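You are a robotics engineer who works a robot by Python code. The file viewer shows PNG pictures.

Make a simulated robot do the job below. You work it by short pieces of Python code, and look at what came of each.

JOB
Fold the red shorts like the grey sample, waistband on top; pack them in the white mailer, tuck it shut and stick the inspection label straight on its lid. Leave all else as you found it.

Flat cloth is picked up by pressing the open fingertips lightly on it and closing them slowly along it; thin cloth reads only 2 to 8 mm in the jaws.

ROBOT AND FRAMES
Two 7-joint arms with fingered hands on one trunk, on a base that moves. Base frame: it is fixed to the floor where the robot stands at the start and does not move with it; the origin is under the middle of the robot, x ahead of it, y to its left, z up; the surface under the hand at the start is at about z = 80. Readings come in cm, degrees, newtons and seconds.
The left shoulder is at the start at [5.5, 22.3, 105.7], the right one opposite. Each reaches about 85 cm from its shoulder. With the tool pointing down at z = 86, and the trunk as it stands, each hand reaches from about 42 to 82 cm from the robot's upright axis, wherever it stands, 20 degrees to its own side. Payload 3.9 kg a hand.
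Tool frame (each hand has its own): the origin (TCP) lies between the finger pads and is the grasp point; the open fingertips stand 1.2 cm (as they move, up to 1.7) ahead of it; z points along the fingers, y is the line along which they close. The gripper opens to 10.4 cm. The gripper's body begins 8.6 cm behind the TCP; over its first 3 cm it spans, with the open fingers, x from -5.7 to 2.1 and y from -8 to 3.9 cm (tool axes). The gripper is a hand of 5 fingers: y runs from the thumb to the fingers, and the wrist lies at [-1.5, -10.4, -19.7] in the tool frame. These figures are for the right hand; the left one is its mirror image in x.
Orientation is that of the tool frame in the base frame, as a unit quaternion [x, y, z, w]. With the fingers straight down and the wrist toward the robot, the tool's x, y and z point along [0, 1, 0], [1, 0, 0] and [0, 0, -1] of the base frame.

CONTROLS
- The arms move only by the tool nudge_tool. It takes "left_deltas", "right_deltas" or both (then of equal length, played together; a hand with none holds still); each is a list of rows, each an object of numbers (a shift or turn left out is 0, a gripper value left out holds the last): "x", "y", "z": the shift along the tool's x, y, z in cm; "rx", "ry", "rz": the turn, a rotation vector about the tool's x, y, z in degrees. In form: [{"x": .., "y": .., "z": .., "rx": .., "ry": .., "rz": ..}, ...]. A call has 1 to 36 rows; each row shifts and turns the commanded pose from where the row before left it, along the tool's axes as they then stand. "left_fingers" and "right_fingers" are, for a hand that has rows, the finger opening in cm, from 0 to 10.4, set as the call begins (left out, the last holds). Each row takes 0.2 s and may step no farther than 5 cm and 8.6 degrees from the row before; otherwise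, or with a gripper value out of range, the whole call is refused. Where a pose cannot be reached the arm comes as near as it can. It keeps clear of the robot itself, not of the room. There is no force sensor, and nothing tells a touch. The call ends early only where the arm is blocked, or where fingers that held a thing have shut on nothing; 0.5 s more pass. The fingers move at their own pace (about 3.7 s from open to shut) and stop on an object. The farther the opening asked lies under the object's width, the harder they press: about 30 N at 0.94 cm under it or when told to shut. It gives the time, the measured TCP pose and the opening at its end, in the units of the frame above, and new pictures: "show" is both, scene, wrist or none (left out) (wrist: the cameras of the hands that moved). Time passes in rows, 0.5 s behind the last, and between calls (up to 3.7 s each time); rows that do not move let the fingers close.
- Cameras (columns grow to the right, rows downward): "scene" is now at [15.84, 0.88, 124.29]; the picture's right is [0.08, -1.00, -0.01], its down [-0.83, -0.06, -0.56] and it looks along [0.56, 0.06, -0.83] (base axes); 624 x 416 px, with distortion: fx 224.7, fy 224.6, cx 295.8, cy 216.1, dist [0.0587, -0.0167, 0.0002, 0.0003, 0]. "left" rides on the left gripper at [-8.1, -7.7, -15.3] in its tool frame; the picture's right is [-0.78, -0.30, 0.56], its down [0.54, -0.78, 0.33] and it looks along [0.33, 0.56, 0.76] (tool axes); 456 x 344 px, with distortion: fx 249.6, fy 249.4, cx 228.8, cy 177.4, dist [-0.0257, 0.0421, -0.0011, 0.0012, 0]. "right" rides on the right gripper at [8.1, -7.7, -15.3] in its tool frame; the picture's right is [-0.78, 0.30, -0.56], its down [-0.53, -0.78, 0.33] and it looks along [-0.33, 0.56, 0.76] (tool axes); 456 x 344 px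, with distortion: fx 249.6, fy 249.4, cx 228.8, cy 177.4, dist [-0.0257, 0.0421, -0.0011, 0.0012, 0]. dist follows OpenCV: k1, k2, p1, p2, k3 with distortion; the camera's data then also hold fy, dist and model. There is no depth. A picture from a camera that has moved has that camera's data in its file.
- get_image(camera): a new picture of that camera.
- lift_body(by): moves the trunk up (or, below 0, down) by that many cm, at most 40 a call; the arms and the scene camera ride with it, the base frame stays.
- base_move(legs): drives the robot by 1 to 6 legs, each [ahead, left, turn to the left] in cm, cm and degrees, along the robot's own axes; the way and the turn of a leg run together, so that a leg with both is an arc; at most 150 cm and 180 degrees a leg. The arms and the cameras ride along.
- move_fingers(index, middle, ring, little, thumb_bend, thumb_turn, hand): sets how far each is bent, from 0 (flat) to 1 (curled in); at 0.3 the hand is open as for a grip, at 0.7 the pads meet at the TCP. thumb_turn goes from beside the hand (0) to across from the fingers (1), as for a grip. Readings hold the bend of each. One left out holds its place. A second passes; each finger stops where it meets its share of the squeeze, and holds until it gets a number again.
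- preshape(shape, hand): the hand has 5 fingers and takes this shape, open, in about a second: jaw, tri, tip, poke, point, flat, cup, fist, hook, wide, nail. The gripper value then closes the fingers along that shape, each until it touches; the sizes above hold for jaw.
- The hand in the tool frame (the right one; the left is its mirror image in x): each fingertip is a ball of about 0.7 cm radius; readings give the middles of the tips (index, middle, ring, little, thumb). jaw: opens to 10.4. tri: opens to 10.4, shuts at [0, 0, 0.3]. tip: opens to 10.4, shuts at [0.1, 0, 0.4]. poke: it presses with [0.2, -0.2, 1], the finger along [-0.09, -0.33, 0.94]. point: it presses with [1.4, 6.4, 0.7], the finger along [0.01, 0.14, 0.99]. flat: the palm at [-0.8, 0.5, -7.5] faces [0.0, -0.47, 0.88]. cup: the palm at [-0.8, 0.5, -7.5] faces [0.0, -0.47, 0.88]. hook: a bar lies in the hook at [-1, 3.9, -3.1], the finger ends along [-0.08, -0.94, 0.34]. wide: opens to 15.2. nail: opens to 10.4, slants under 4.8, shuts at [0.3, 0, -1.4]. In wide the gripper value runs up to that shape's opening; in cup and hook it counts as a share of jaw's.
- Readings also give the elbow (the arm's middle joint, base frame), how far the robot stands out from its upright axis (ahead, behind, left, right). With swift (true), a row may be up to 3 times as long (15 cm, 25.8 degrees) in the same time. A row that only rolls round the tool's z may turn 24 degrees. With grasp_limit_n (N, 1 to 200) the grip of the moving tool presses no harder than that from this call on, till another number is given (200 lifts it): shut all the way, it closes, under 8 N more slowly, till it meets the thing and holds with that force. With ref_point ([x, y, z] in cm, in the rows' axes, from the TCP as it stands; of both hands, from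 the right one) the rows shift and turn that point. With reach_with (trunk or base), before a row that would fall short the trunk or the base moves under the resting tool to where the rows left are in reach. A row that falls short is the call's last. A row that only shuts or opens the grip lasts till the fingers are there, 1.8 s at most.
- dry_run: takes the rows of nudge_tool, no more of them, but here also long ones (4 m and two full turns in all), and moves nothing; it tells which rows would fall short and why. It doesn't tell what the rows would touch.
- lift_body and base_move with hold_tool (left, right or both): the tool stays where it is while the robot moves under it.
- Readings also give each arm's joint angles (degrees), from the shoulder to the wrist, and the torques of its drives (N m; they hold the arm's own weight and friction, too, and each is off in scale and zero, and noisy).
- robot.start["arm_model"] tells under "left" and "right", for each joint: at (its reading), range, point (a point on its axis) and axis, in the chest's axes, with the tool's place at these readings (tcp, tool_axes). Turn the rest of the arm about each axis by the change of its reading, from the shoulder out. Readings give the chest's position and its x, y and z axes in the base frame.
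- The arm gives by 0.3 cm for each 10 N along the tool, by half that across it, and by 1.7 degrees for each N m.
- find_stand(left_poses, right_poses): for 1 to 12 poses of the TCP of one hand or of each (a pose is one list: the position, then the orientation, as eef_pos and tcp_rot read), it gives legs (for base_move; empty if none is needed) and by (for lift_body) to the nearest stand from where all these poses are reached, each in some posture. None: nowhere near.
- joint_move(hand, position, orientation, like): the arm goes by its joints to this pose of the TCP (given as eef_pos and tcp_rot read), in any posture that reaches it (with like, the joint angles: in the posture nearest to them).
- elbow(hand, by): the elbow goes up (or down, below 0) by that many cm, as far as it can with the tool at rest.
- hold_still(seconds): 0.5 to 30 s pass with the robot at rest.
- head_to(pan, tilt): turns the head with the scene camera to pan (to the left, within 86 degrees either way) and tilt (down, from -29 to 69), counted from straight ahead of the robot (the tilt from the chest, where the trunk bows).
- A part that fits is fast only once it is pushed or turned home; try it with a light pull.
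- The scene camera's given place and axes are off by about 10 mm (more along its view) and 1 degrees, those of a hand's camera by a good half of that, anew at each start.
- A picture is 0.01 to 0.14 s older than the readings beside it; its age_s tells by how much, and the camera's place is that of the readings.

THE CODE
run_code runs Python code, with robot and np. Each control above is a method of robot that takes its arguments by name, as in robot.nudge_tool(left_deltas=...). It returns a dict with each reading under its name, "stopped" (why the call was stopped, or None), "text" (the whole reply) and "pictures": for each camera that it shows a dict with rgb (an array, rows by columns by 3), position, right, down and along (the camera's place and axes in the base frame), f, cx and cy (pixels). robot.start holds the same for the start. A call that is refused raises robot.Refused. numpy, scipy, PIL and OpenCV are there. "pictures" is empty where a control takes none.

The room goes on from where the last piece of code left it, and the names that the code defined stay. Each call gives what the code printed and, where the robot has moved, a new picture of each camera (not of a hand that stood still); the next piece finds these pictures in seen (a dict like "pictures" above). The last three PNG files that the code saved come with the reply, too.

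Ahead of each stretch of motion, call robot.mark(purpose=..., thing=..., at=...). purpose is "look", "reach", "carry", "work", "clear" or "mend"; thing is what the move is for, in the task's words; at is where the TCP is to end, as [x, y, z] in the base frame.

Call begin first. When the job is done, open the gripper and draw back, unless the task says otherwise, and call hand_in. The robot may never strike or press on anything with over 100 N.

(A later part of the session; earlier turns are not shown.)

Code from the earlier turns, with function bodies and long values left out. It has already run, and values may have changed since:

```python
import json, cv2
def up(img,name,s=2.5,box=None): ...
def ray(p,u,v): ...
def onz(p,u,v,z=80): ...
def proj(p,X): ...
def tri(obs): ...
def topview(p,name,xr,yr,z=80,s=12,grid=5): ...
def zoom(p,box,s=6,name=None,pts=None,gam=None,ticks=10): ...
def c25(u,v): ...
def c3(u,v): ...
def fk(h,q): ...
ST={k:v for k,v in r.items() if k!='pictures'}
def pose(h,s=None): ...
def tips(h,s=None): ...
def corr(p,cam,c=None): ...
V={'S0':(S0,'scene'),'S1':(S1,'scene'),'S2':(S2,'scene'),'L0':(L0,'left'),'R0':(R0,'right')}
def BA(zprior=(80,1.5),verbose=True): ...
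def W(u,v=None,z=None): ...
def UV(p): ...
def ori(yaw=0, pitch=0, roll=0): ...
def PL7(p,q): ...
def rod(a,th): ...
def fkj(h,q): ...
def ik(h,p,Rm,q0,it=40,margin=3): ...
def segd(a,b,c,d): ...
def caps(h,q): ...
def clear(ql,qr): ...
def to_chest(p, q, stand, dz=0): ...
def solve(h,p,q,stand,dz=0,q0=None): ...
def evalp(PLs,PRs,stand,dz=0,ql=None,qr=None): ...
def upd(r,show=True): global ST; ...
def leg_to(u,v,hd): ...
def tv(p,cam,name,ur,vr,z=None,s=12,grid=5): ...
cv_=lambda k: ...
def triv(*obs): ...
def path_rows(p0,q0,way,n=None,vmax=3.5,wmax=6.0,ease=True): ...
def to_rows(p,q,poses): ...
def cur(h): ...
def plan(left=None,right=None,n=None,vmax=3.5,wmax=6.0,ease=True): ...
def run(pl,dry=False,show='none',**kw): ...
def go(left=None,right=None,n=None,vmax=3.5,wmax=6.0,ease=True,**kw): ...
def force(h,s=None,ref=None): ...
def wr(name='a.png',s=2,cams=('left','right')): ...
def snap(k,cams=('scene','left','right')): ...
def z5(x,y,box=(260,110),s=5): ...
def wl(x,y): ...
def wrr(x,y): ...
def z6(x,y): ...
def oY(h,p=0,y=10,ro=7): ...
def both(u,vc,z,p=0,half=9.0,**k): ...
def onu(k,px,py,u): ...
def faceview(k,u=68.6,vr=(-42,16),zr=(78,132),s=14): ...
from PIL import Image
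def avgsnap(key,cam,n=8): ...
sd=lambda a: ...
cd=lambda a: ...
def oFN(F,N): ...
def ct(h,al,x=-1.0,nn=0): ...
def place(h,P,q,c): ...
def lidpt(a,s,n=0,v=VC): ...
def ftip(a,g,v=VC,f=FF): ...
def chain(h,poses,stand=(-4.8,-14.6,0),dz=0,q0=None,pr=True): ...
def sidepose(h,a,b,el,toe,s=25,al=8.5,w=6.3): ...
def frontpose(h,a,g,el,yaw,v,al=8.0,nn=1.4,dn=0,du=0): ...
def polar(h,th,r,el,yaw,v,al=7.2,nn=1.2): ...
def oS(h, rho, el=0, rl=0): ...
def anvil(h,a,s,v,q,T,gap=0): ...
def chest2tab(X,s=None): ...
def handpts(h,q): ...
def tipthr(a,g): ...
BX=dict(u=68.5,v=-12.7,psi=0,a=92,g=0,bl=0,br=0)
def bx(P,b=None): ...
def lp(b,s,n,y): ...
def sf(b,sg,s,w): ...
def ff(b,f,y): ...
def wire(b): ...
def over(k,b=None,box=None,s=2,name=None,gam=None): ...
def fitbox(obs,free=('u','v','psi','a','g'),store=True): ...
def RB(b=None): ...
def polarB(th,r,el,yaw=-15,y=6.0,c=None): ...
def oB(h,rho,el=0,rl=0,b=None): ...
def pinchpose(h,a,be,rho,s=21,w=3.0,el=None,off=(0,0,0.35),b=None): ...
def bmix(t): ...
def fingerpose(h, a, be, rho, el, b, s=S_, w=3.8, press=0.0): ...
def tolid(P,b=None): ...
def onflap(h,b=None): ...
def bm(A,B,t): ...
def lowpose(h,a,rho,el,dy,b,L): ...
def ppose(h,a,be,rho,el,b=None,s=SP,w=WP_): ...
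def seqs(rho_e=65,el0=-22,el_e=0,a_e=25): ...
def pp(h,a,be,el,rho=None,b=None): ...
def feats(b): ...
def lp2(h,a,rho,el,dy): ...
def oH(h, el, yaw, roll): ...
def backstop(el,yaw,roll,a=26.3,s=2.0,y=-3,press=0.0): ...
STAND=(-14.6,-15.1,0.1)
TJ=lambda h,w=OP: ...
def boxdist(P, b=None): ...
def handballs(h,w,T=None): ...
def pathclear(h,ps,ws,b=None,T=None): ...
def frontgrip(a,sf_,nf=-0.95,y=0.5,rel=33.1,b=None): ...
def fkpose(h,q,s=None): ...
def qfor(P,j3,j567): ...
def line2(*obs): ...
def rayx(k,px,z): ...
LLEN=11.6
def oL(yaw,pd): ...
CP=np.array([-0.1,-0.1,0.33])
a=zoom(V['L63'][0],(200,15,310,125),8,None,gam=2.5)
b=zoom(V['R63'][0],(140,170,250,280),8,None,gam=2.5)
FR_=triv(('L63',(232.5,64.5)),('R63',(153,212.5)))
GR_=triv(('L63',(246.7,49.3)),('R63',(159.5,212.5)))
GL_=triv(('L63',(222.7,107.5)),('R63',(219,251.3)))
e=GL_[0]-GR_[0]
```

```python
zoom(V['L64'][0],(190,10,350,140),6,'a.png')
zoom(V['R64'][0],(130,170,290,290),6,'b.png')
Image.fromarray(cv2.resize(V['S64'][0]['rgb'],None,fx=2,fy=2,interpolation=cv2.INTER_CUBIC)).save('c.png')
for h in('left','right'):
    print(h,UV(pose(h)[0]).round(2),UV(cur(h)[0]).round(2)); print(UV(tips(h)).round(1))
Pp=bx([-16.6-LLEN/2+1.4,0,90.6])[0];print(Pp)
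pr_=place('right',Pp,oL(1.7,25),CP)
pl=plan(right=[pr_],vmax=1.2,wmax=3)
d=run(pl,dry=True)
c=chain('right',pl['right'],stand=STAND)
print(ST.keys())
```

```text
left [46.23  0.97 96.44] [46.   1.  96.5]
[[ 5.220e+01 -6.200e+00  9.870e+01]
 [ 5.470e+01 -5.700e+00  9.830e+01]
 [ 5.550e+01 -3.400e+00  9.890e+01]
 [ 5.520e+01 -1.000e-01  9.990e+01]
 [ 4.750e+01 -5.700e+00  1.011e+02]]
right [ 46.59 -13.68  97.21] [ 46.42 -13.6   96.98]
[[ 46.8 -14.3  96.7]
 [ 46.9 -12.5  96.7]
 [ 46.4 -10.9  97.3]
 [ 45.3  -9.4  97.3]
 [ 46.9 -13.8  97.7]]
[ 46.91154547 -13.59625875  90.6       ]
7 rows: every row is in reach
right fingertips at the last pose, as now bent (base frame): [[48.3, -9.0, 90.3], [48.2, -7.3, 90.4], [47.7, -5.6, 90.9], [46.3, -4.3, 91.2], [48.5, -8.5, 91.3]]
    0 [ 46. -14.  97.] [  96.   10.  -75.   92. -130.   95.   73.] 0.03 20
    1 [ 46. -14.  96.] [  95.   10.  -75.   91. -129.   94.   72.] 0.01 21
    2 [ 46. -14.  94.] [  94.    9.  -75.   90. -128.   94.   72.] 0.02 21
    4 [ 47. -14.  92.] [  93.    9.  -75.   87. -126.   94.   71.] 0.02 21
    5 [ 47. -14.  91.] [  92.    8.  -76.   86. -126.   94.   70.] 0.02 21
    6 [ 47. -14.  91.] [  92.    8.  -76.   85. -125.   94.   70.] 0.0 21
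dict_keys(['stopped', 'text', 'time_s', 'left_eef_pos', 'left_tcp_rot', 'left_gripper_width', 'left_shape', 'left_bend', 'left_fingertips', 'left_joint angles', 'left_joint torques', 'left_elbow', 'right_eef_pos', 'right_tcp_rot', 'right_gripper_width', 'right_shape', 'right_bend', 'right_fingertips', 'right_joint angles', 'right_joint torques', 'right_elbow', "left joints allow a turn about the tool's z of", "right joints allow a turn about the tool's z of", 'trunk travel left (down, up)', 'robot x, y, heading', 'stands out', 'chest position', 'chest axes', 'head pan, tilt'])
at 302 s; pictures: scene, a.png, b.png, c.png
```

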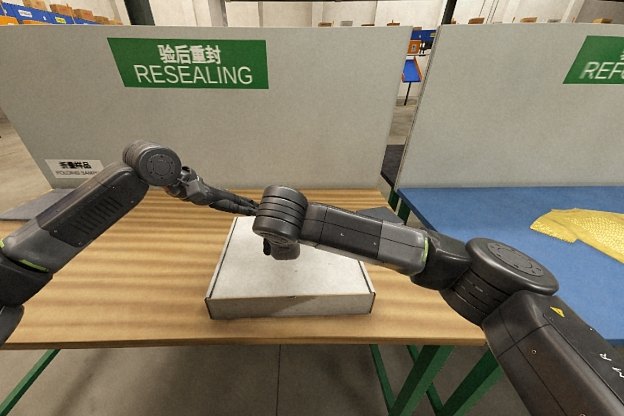

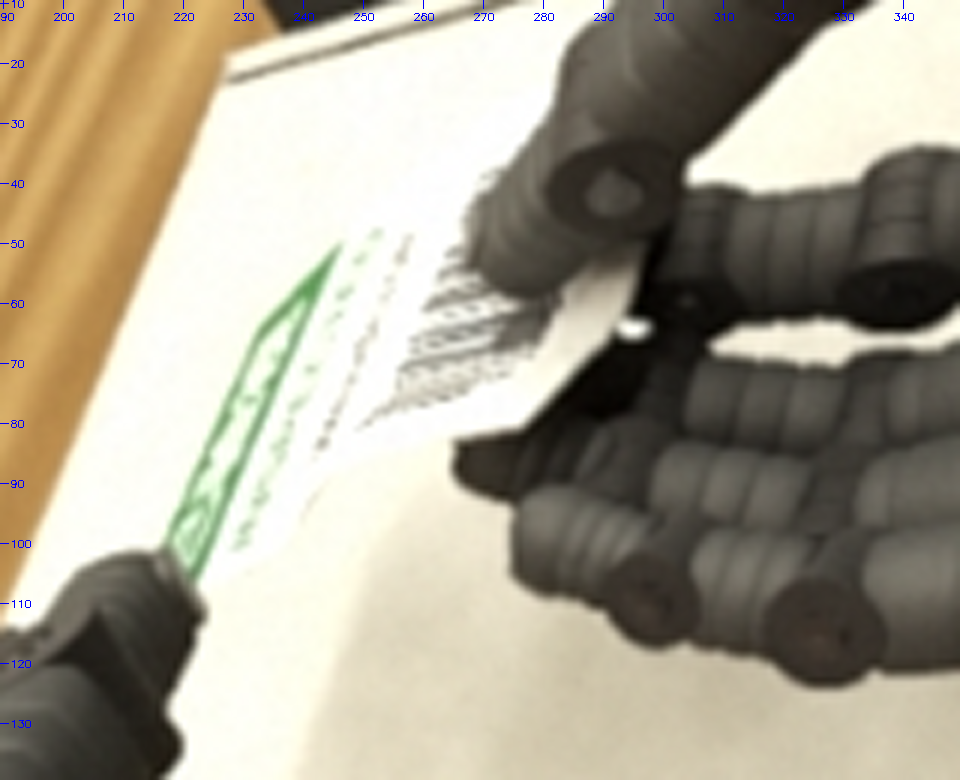

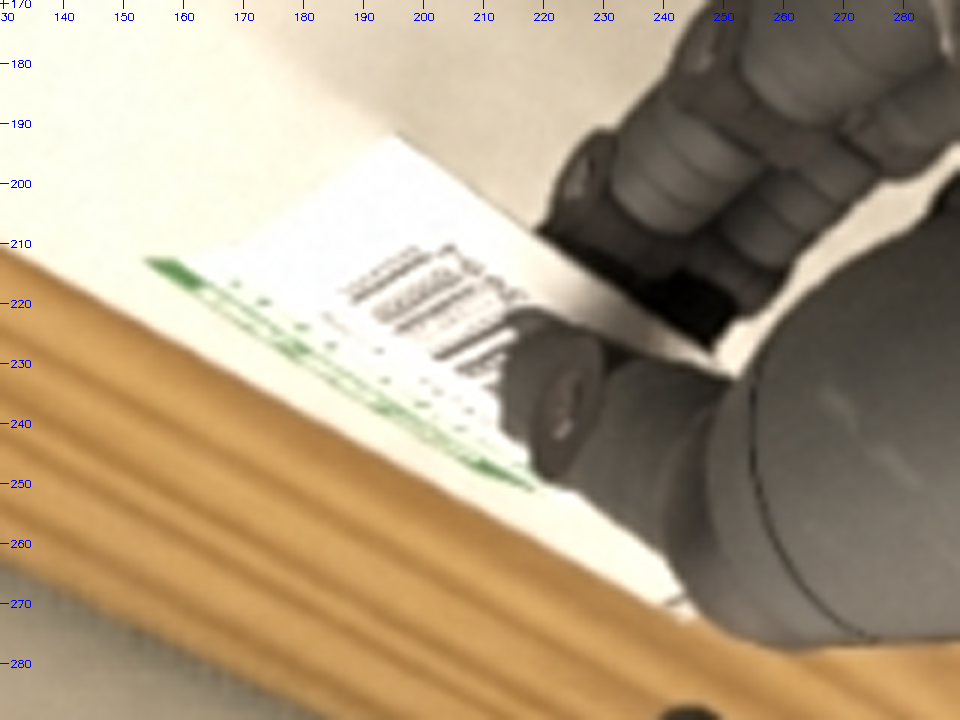

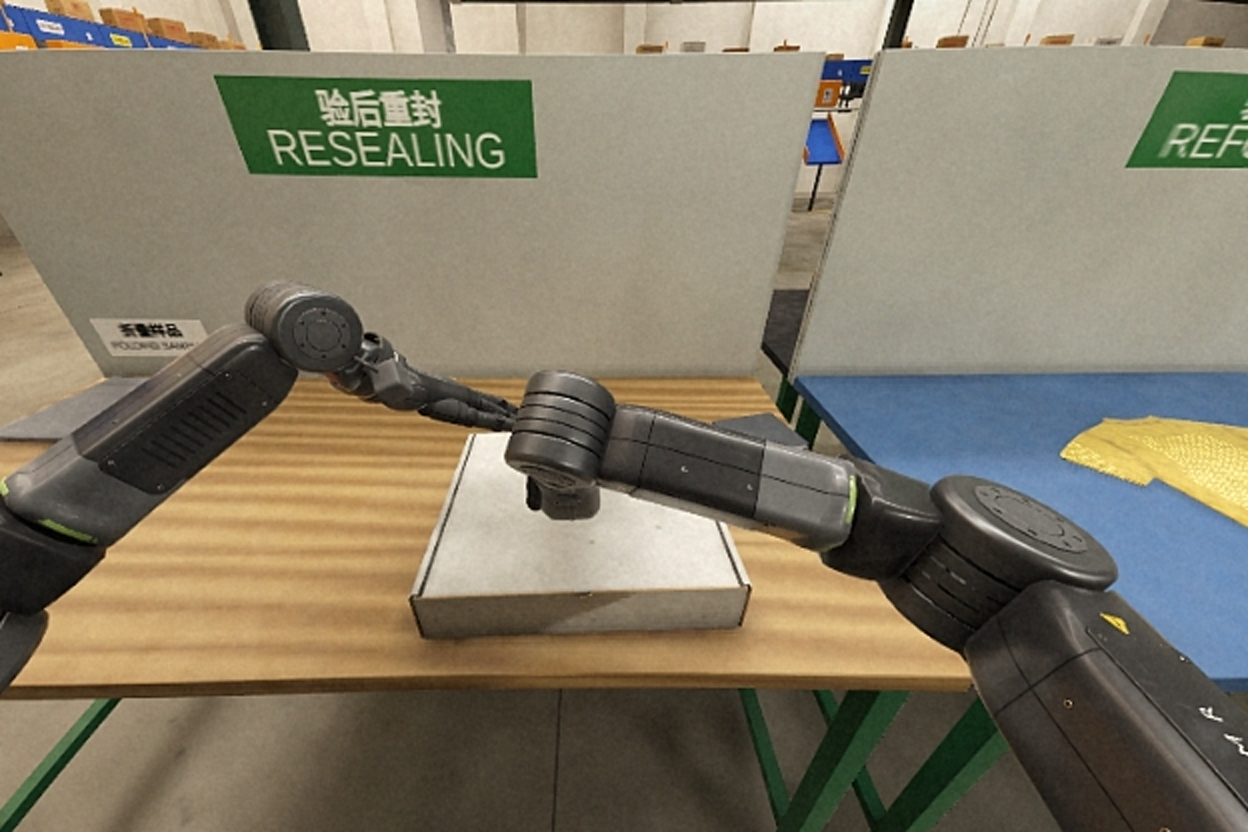

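```python
print(ST['left_bend'],ST['right_bend'])
LT=np.array(ST['left_fingertips']);print(LT)
pR=place('right',bx([-20.6,0,90.8])[0],oL(1.7,21),CP)
qR=chain('right',plan(right=[pR])['right'],stand=STAND,pr=False)[-1][0]
rt=pR[0]+pR[1].apply(np.array(ST['right_fingertips']))
camR=pR[0]+pR[1].apply([8.1,-7.7,-15.3]);wrR=pR[0]+pR[1].apply([-1.5,-10.4,-19.7])
print('R tips',UV(rt).round(1).tolist(),'cam',UV(camR).round(1),'wrist',UV(wrR).round(1))
for el,yw,rl in[(-28,45,0),(-35,55,0),(-40,60,0),(-40,70,0),(-35,70,0),(-45,55,0),(-35,60,-8)]:
    o=RB()*oH('left',el,yw,rl)
    pL=place('left',bx([-11.8,0,87.2])[0],o,LT[1])
    c=chain('left',plan(left=[pL])['left'],stand=STAND,pr=False)
    lt=pL[0]+o.apply(LT);camL=pL[0]+o.apply([-8.1,-7.7,-15.3])
    print(el,yw,rl,c[-1][0].round(),round(c[-1][1],2),round(min(x[2] for x in c)),np.round(clear(c[-1][0],qR),1))
    print('   ',UV(lt).round(1).tolist(),'cam',UV(camL).round(1))
```

```text
[0.01, 0.0, 0.0, 0.02, 0.7, 0.0] [0.71, 0.71, 0.72, 0.72, 0.71, 1.0]
[[-1.08  9.33 -2.17]
 [ 0.99 10.69 -1.86]
 [ 3.26  9.74 -2.42]
 [ 5.38  7.28 -3.38]
 [-4.02  5.55 -4.68]]
R tips [[47.1, -14.3, 90.3], [47.2, -12.5, 90.3], [46.8, -10.9, 90.9], [45.7, -9.4, 91.0], [47.3, -13.8, 91.2]] cam [ 35.7 -22.1 103.5] wrist [ 32.3 -12.6 107.6]
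-28 45 0 [ 83.  30. -65.  82.  71. -67.   4.] 0.01 37 [-1.7 23.1]
    [[53.7, -13.9, 87.5], [56.1, -13.3, 87.2], [57.0, -11.0, 87.8], [56.6, -7.8, 88.7], [48.9, -13.4, 90.0]] cam [ 36.5  -7.3 100.6]
-35 55 0 [ 88.  25. -65.  69.  80. -75. -14.] 0.03 37 [ 1.2 23.1]
    [[53.7, -13.5, 87.7], [56.1, -13.3, 87.2], [57.4, -11.2, 87.9], [57.7, -8.1, 89.1], [49.2, -12.5, 90.6]] cam [ 38.8  -5.4 102.8]
-40 60 0 [ 91.  21. -66.  59.  83. -81. -23.] 0.0 34 [ 2.  23.1]
    [[53.7, -13.3, 87.8], [56.1, -13.3, 87.2], [57.6, -11.4, 87.9], [58.2, -8.4, 89.4], [49.5, -12.2, 91.0]] cam [ 40.3  -5.2 104.1]
-40 70 0 [ 93.  17. -65.  47.  86. -83. -41.] 0.0 32 [ 3.6 23.1]
    [[53.7, -12.9, 87.8], [56.1, -13.3, 87.2], [57.9, -11.7, 87.9], [59.1, -8.8, 89.4], [49.8, -11.0, 91.0]] cam [ 42.   -2.6 104.1]
-35 70 0 [ 90.  20. -63.  51.  88. -80. -41.] 0.0 35 [ 3.7 23.1]
    [[53.7, -12.8, 87.7], [56.1, -13.3, 87.2], [57.9, -11.6, 87.9], [59.0, -8.7, 89.1], [49.7, -10.7, 90.6]] cam [ 41.5  -1.2 102.8]
-45 55 0 [ 94.  18. -68.  58.  80. -85. -16.] 0.0 30 [ 1.1 23.1]
    [[53.7, -13.6, 87.9], [56.1, -13.3, 87.2], [57.5, -11.3, 88.0], [57.9, -8.4, 89.6], [49.6, -13.0, 91.4]] cam [ 40.6  -7.8 105.4]
-35 60 -8 [ 88.  25. -66.  66.  80. -74. -27.] 0.03 37 [ 2.4 23.1]
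    [[53.6, -13.1, 87.4], [56.1, -13.3, 87.2], [57.6, -11.5, 88.1], [58.3, -8.6, 89.6], [49.2, -11.5, 90.0]] cam [ 38.9  -3.5 101.7]
at 302 s; pictures: none, as the robot has not moved
```

```python
oLP=RB()*oH('left',-35,66,0)
w1=place('right',bx([-20.2,0,91.7])[0],oL(1.7,16),CP)
w2=place('right',bx([-20.6,0,90.8])[0],oL(1.7,21),CP)
pLh=place('left',bx([-11.8,2.5,92.6])[0],oLP,LT[1])
pl=plan(left=[pLh],right=[w1,w2],n=11)
d=run(pl,dry=True)
cl=chain('left',pl['left'],stand=STAND,pr=False);cr=chain('right',pl['right'],stand=STAND,pr=False)
print([round(clear(a[0],b[0])[0],1) for a,b in zip(cl,cr)])
if 'every row' in d['text']:
    robot.mark(purpose='carry',thing='inspection label',at=w2[0].round(1).tolist())
    r=run(pl)
    print(UV(tips('right')).round(1));print(UV(tips('left')).round(1))
    snap(65);wr('w.png',2)
    zoom(V['L65'][0],(170,20,370,190),5,'a.png',gam=2)
    zoom(V['R65'][0],(120,160,300,300),5,'b.png',gam=2)
```

```text
11 rows: every row is in reach
left fingertips at the last pose, as now bent (base frame): [[54.6, -4.5, 93.0], [57.1, -4.5, 92.6], [58.6, -2.6, 93.2], [59.3, 0.5, 94.5], [50.4, -3.2, 96.0]]
right fingertips at the last pose, as now bent (base frame): [[48.7, -8.9, 90.5], [48.6, -7.2, 90.5], [48.1, -5.6, 91.1], [46.7, -4.3, 91.3], [48.9, -8.4, 91.5]]
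[np.float64(6.3), np.float64(6.3), np.float64(6.2), np.float64(6.1), np.float64(5.9), np.float64(5.8), np.float64(5.6), np.float64(5.5), np.float64(5.4), np.float64(5.3), np.float64(5.3)]
t 304.9 stopped None
  left [50.65 -1.59 91.99] w 0.0 q [94.0, 21.9, -61.2, 54.2, 87.1, -83.4, -34.7] el [ 22.  18. 104.]
  right [ 47.26 -13.73  91.13] w 0.0 q [91.4, 10.5, -76.7, 88.8, -130.1, 91.4, 71.7] el [ 23. -41. 102.]
  base [-14.6 -15.1] 0.1 chest [-11.21, -16.25, 106.39]
  err left [ 0.25 -0.11 -0.05] [-0.3 -0.3  0. ]
  err right [ 0.29 -0.04  0.31] [ 0.6 -1.3 -0.2]
[[ 47.4 -14.3  90.6]
 [ 47.3 -12.6  90.6]
 [ 47.1 -11.   91.2]
 [ 46.   -9.5  91.4]
 [ 47.7 -13.7  91.6]]
[[ 53.8 -10.6  93. ]
 [ 56.3 -10.9  92.6]
 [ 57.9  -9.1  93.3]
 [ 59.   -6.2  94.4]
 [ 49.7  -8.8  96. ]]
at 305 s; pictures: scene, right, left, w.png, a.png, b.png
```

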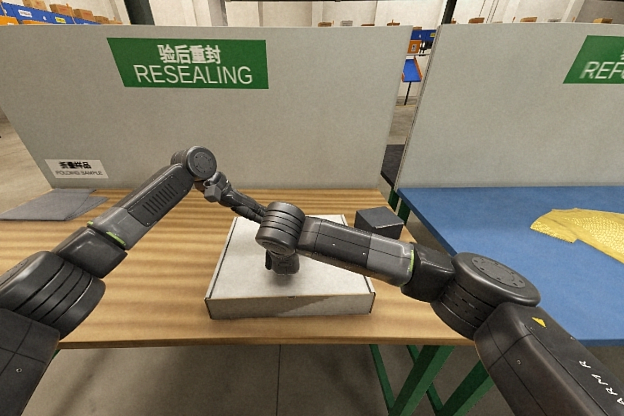

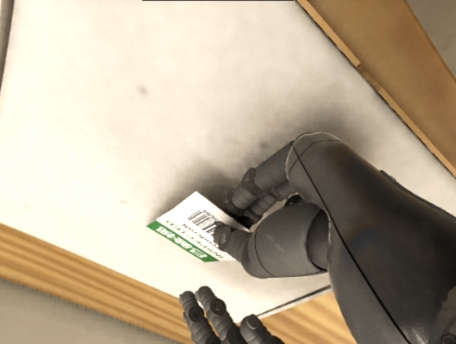

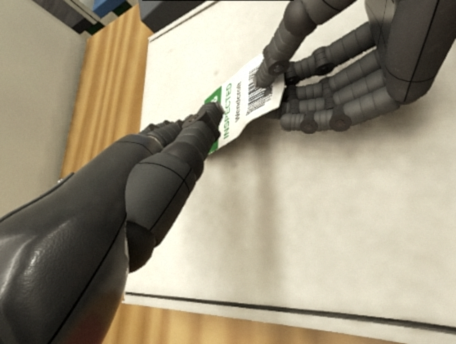

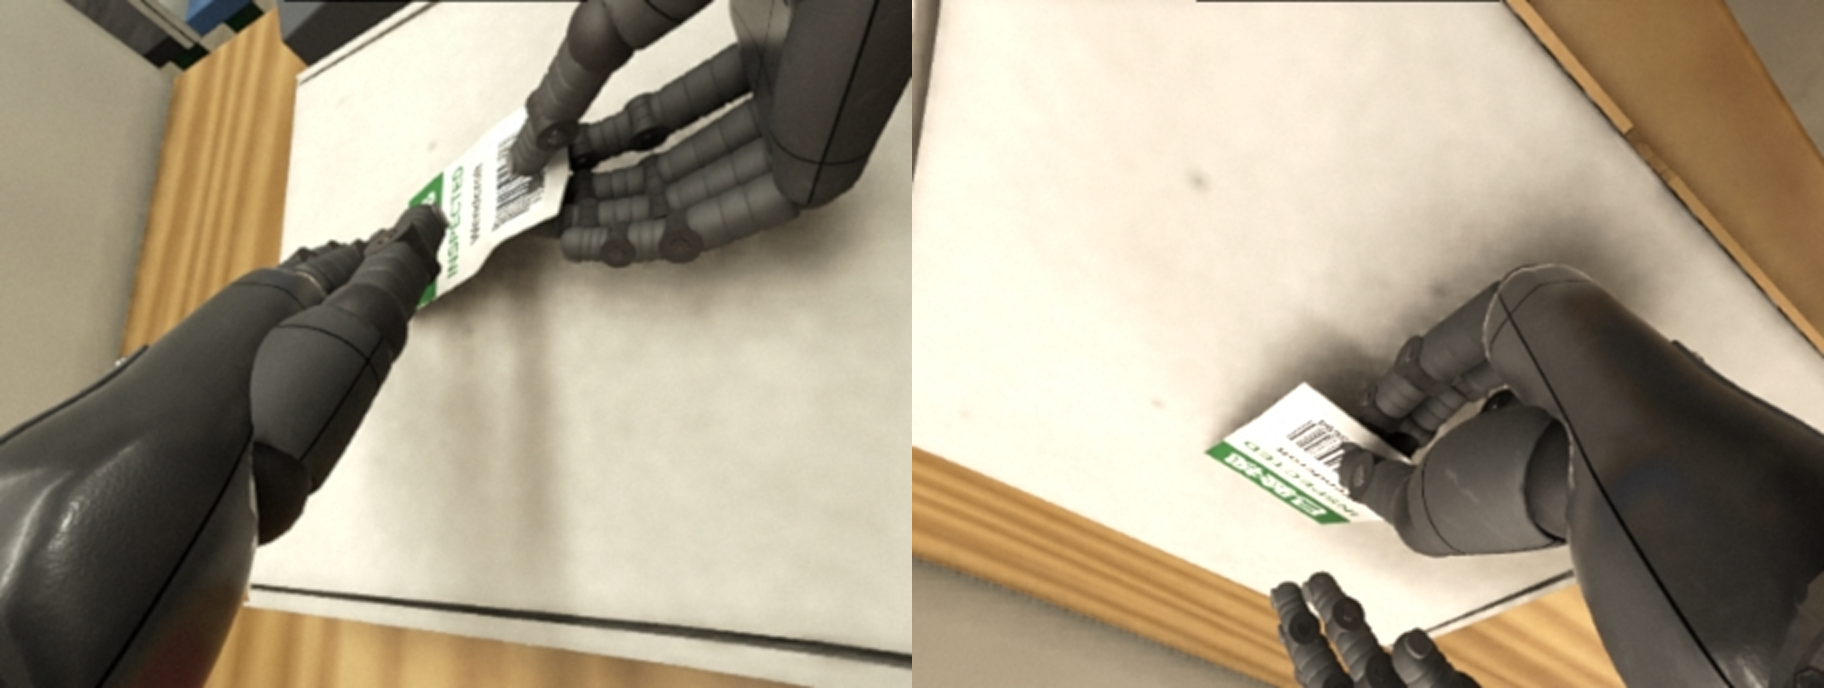

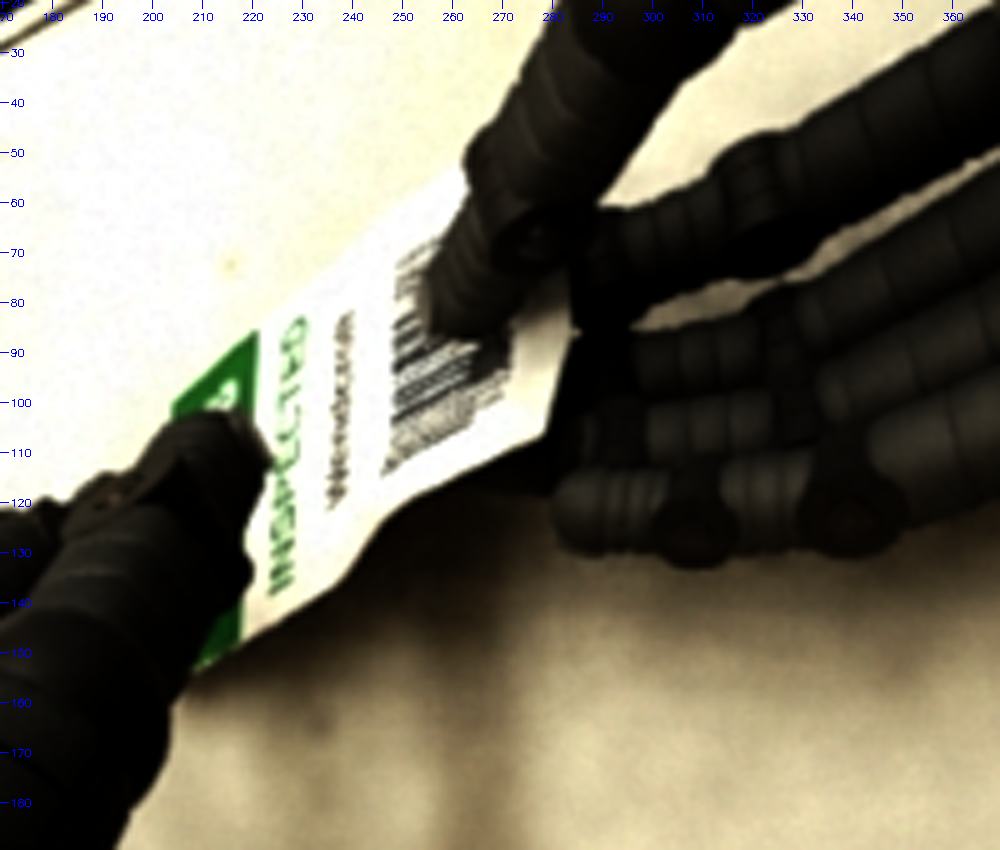

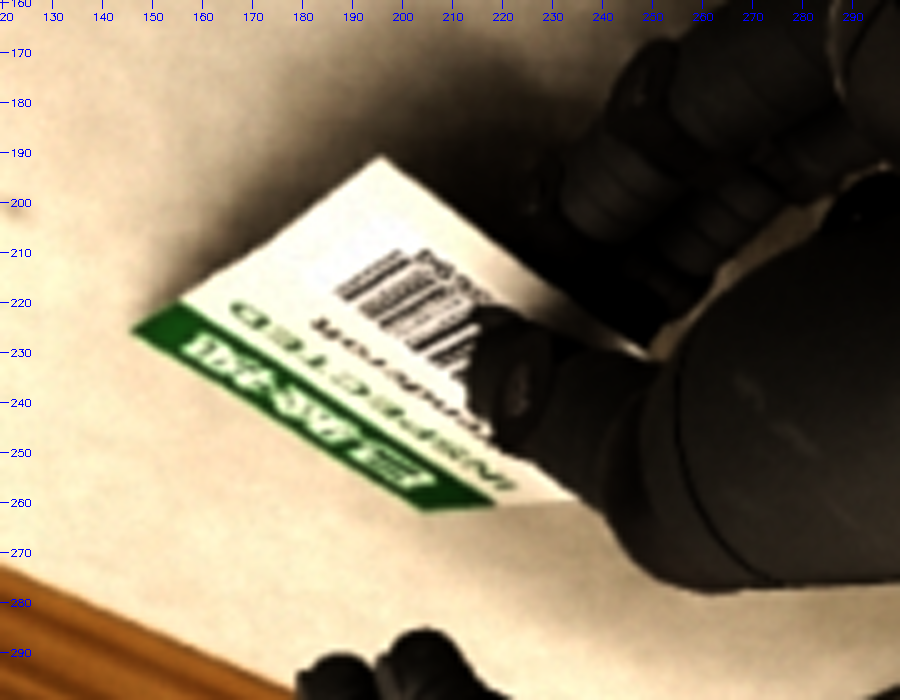

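```python
def onl(k,px,z=87.55): return UV(onz(cv_(k),px[0],px[1],z))
a=onl('R65',(145.5,225.5));b=onl('R65',(204,262));print(a,b,np.linalg.norm(a-b),np.degrees(np.arctan2(-(b-a)[0],(b-a)[1])))
print(triv(('R65',(155.5,219.5)),('L65',(221,85.5))),triv(('R65',(219,260.5)),('L65',(217.5,147.5))),triv(('R65',(145.5,225.5)),('L65',(203.5,101))))
print(triv(('R65',(249.5,231)),('L65',(278.5,106.5))))
tv(*V['R65'],'a.png',(30,75),(-38,12),z=87.55,s=20)
tv(*V['L65'],'b.png',(30,75),(-38,12),z=87.55,s=20)
```

```text
[ 56.70905718 -17.03500335  87.55      ] [57.43316524 -9.02671874 87.55      ] 8.040954843655276 -5.166627191046917
(array([ 53.7, -17.1,  88.6]), [0.02, 0.02]) (array([53.5, -9.7, 89.3]), [0.04, 0.04]) (array([ 57. , -17. ,  87.4]), [0.02, 0.02])
(array([ 46.9, -11.6,  90.3]), [0.15, 0.15])
at 305 s; pictures: a.png, b.png
```

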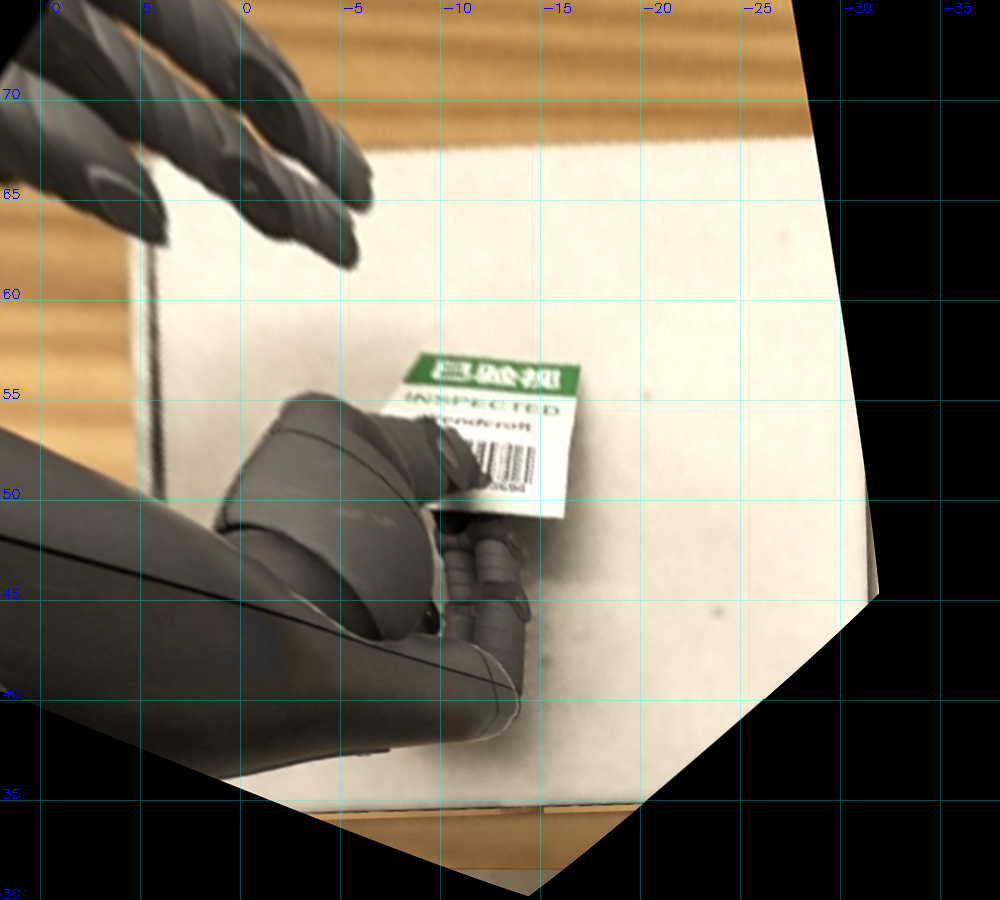

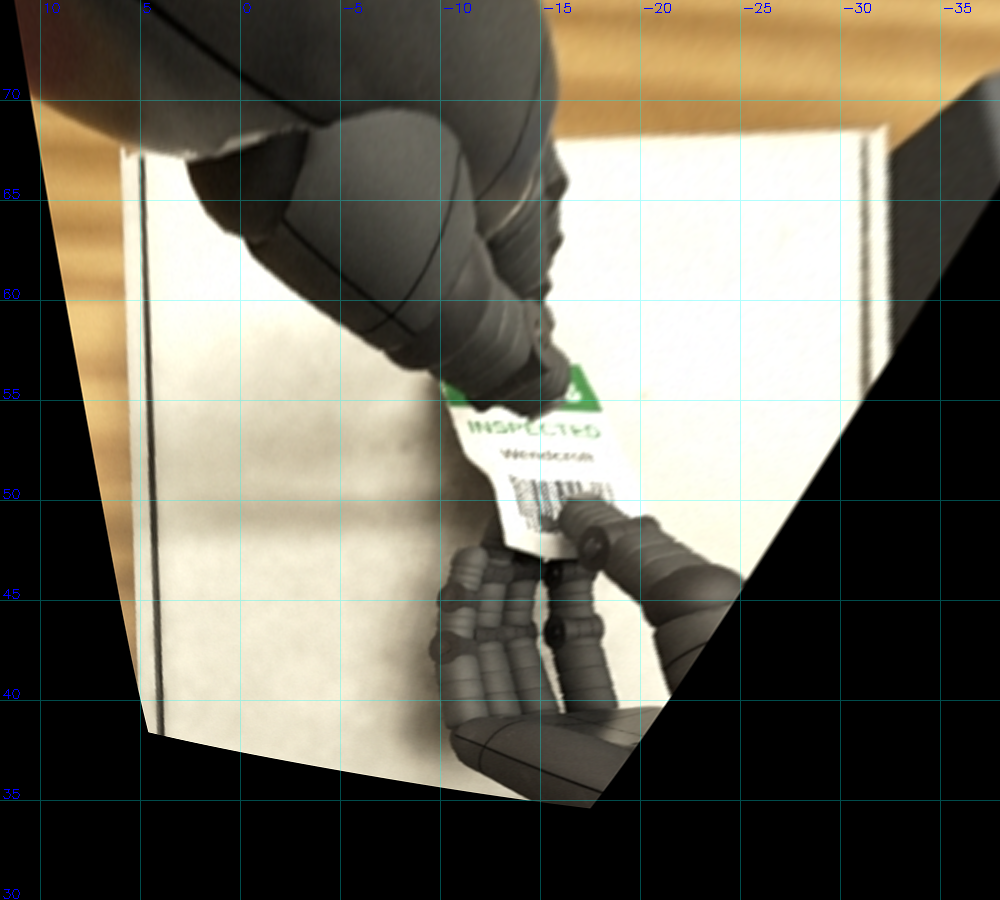

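```python
pR=place('right',bx([-20.3,0,90.55])[0],oL(1.7,22),CP)
qR=chain('right',plan(right=[pR])['right'],stand=STAND,pr=False)[-1][0]
for el,yw,rl in[(-35,66,0),(-35,66,12),(-40,70,10),(-42,72,8),(-38,78,10),(-45,66,8)]:
    o=RB()*oH('left',el,yw,rl)
    pL=place('left',bx([-12.5,-0.6,87.1])[0],o,LT[1])
    c=chain('left',plan(left=[pL])['left'],stand=STAND,pr=False)
    lt=pL[0]+o.apply(LT);camL=pL[0]+o.apply([-8.1,-7.7,-15.3])
    print(el,yw,rl,c[-1][0].round(),round(c[-1][1],2),round(min(x[2] for x in c)),np.round(clear(c[-1][0],qR),1))
    print('   ',UV(lt).round(1).tolist(),'cam',UV(camL).round(1))
```

```text
-35 66 0 [ 88.  22. -63.  59.  85. -78. -32.] 0.0 33 [ 2.  23.3]
    [[53.0, -13.6, 87.6], [55.4, -13.9, 87.1], [57.1, -12.1, 87.8], [58.0, -9.1, 89.0], [48.8, -11.8, 90.5]] cam [ 40.   -2.9 102.7]
-35 66 12 [ 88.  21. -61.  55.  89. -81. -24.] 0.03 32 [ 1.4 23.3]
    [[53.1, -13.9, 87.9], [55.4, -13.9, 87.1], [56.9, -11.9, 87.4], [57.6, -8.7, 88.3], [49.2, -12.3, 91.4]] cam [ 41.2  -3.5 104.1]
-40 70 10 [ 92.  16. -64.  46.  88. -86. -32.] 0.0 29 [ 1.9 23.3]
    [[53.1, -13.7, 88.0], [55.4, -13.9, 87.1], [57.1, -12.1, 87.5], [58.1, -9.1, 88.7], [49.4, -12.1, 91.6]] cam [ 42.3  -3.8 105.2]
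-42 72 8 [ 94.  13. -65.  42.  87. -88. -37.] 0.0 27 [ 2.3 23.3]
    [[53.1, -13.6, 87.9], [55.4, -13.9, 87.1], [57.2, -12.2, 87.6], [58.3, -9.3, 88.9], [49.5, -12.0, 91.6]] cam [ 42.7  -3.9 105.5]
-38 78 10 [ 94.  11. -63.  32.  90. -88. -48.] 0.01 27 [ 3.3 23.3]
    [[53.1, -13.4, 87.9], [55.4, -13.9, 87.1], [57.3, -12.3, 87.5], [58.7, -9.4, 88.6], [49.7, -11.2, 91.4]] cam [ 43.7  -1.5 104.7]
-45 66 8 [ 95.  14. -66.  47.  85. -88. -27.] 0.0 27 [ 1.2 23.3]
    [[53.1, -13.9, 88.0], [55.4, -13.9, 87.1], [57.0, -12.1, 87.7], [57.9, -9.1, 89.1], [49.4, -12.8, 91.8]] cam [ 42.1  -6.1 106.2]
at 305 s; pictures: none, as the robot has not moved
```

```python
oLP=RB()*oH('left',-37,73,10)
l1=place('left',bx([-12.2,-0.4,89.8])[0],oLP,LT[1])
l2=place('left',bx([-12.2,-0.6,87.1])[0],oLP,LT[1])
pl=plan(left=[l1,l2],right=[pR],n=10)
d=run(pl,dry=True)
REF=dict(ST)
if 'every row' in d['text']:
    robot.mark(purpose='work',thing='press the far end of the inspection label on the lid',at=l2[0].round(1).tolist())
    r=run(pl)
    print(UV(tips('right')).round(1).tolist());print(UV(tips('left')).round(1).tolist(),force('left',ref=REF),force('right',ref=REF))
    snap(66);wr('w.png',2)
    zoom(V['L66'][0],(170,20,370,190),5,'a.png',gam=1.5)
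    zoom(V['R66'][0],(120,160,300,300),5,'b.png',gam=1.5)
```

```text
10 rows: every row is in reach
left fingertips at the last pose, as now bent (base frame): [[54.8, -7.6, 87.8], [57.1, -7.6, 87.1], [58.8, -5.7, 87.4], [59.6, -2.6, 88.4], [51.0, -6.1, 91.3]]
right fingertips at the last pose, as now bent (base frame): [[49.0, -8.9, 90.2], [48.8, -7.2, 90.3], [48.4, -5.5, 90.8], [47.0, -4.2, 91.1], [49.2, -8.3, 91.3]]
t 307.4 stopped None
  left [50.58 -4.61 87.47] w 0.0 q [92.0, 13.5, -60.5, 40.0, 88.8, -85.0, -40.3] el [ 23.  13. 103.]
  right [ 47.62 -13.71  90.81] w 0.0 q [91.4, 10.1, -76.6, 86.9, -129.2, 91.1, 70.5] el [ 23. -41. 102.]
  base [-14.6 -15.1] 0.1 chest [-11.26, -16.25, 106.39]
  err left [ 0.34 -0.12  0.34] [-1.2 -1.  -0.3]
  err right [ 0.35 -0.03  0.23] [ 0.5 -1.2 -0.3]
[[47.7, -14.3, 90.2], [47.8, -12.6, 90.3], [47.5, -11.0, 90.9], [46.4, -9.4, 91.0], [47.9, -13.7, 91.1]]
[[53.5, -13.6, 88.5], [56.2, -14.3, 88.0], [57.8, -12.3, 88.1], [59.0, -9.2, 89.0], [50.0, -11.6, 91.9]] [0.8 0.3 5.1] [ 1.3 -0.2 -1.2]
at 307 s; pictures: scene, right, left, w.png, a.png, b.png
```

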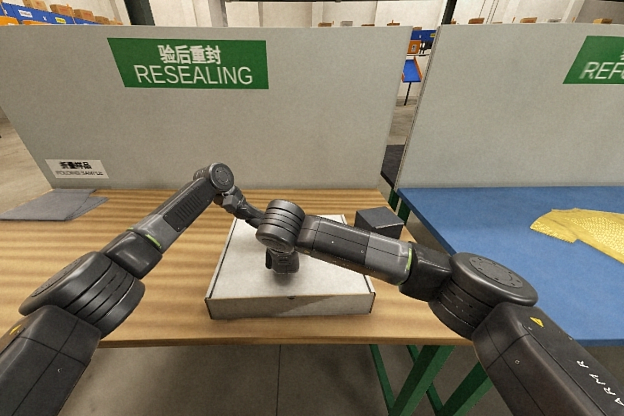

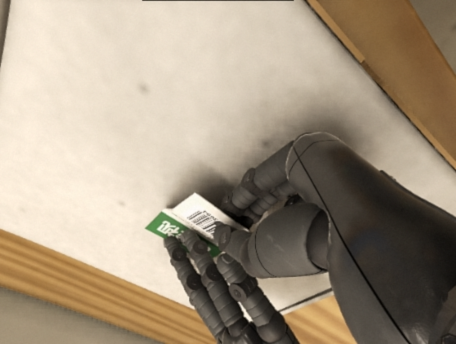

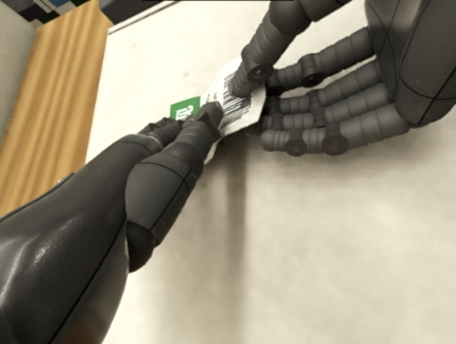

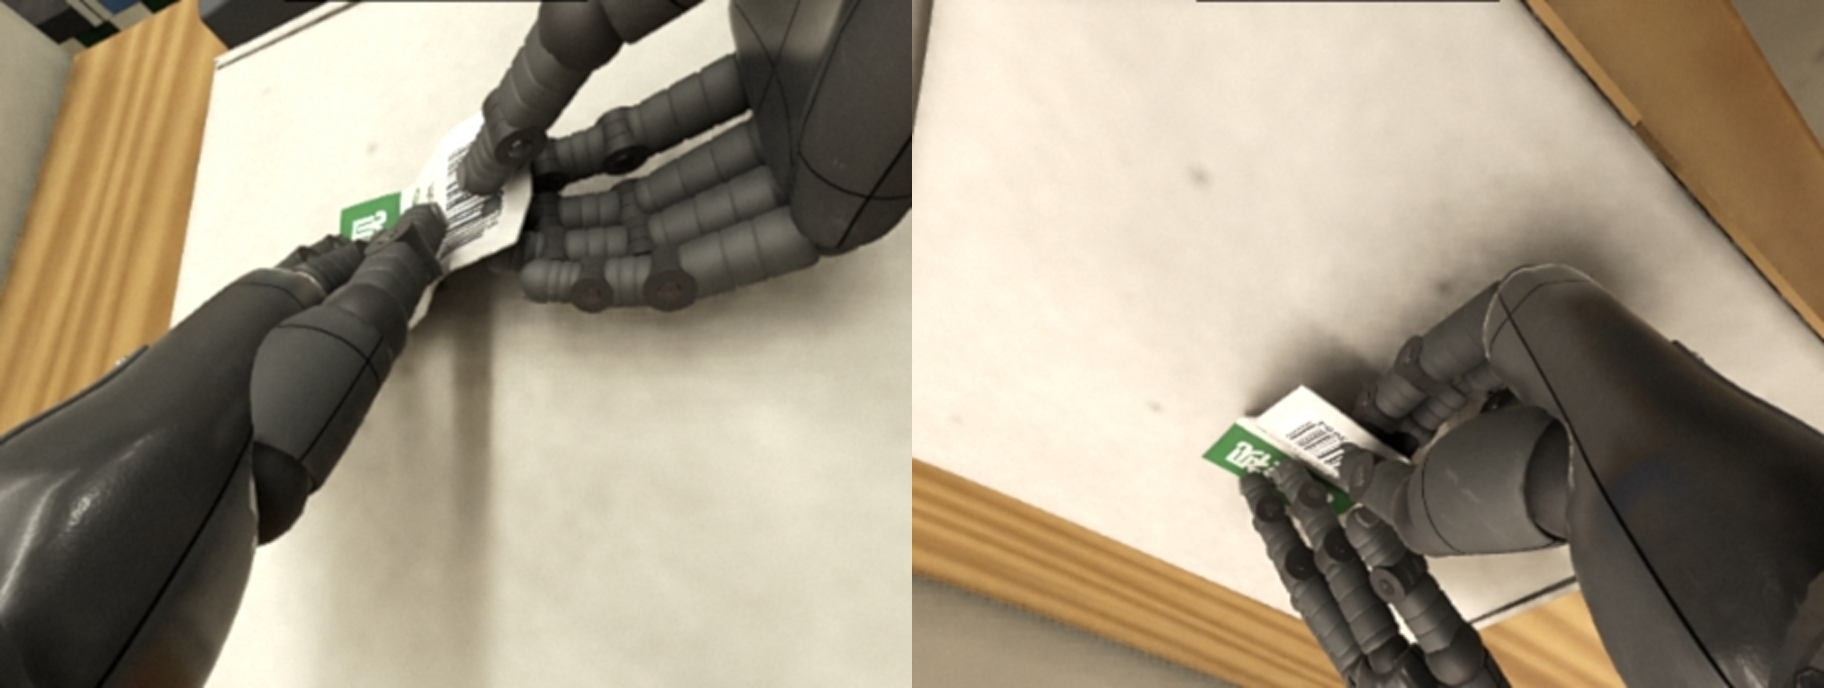

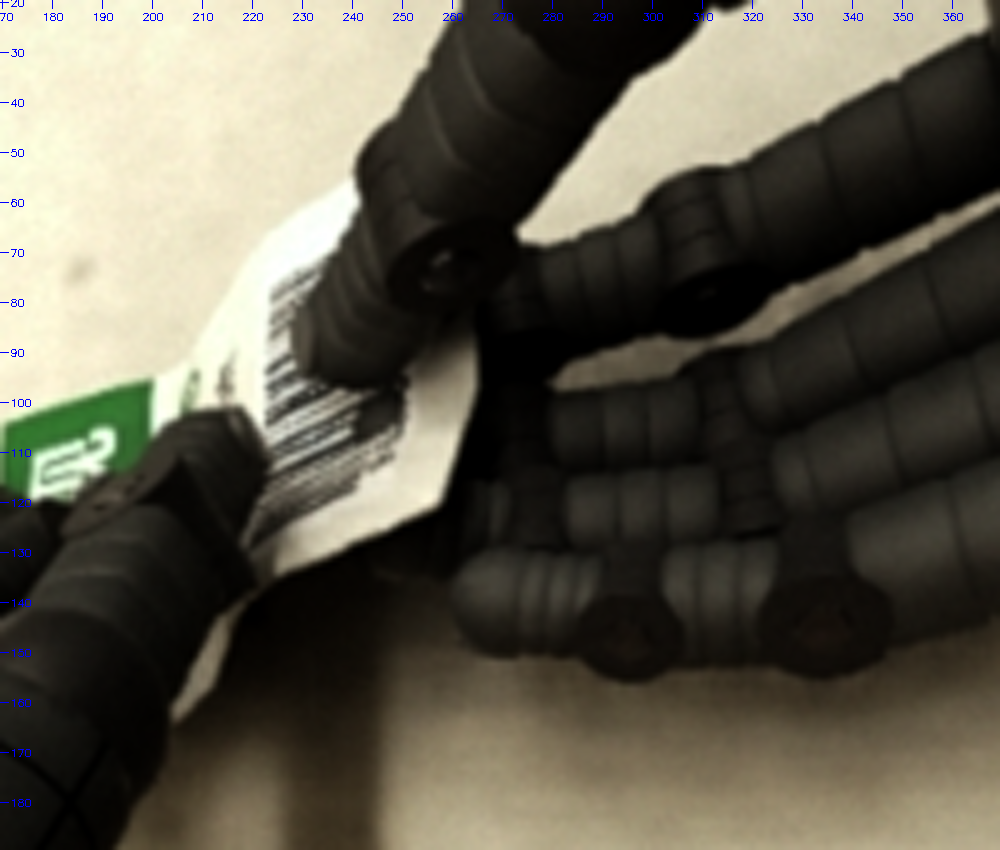

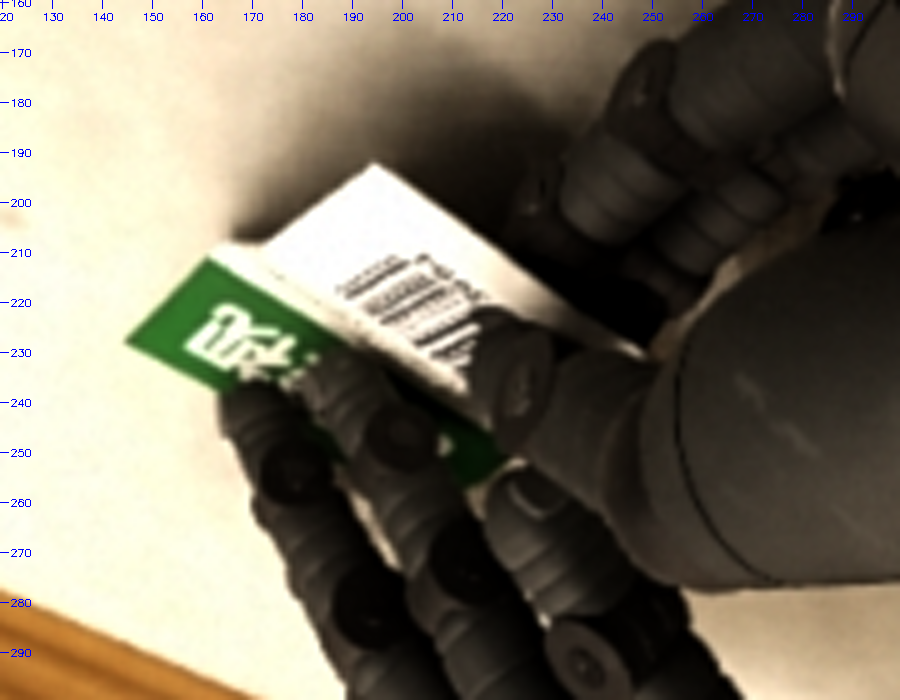

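```python
a=onl('R66',(144,227.5),87.45);b=onl('R66',(161,210.5),87.45);c=onl('R66',(213,257),87.45);d_=onl('R66',(163,238.5),87.45)
print(a,b,c,d_)
print('right edge',np.degrees(np.arctan2((a-b)[1],(a-b)[0])),'far edge',np.degrees(np.arctan2(-(c-a)[0],(c-a)[1])),np.linalg.norm(c-a))
print(triv(('R66',(144,227.5)),('L66',(170.5,104))),triv(('R66',(161,210.5)),('L66',(200,95.5))))
tv(*V['R66'],'a.png',(40,70),(-30,0),z=87.45,s=30)
tv(*V['L66'],'b.png',(40,70),(-30,0),z=87.45,s=30)
```

```text
[ 56.84856871 -17.09837317  87.45      ] [ 53.47392813 -17.12073474  87.45      ] [55.63785618 -9.2488585  87.45      ] [ 56.93803556 -14.81906278  87.45      ]
right edge 0.37965661618963437 far edge 8.768229110555039 7.942336264964853
(array([ 56.8, -17.1,  87.5]), [0.01, 0.01]) (array([ 53.4, -17.1,  87.5]), [0.02, 0.02])
at 307 s; pictures: a.png, b.png
```

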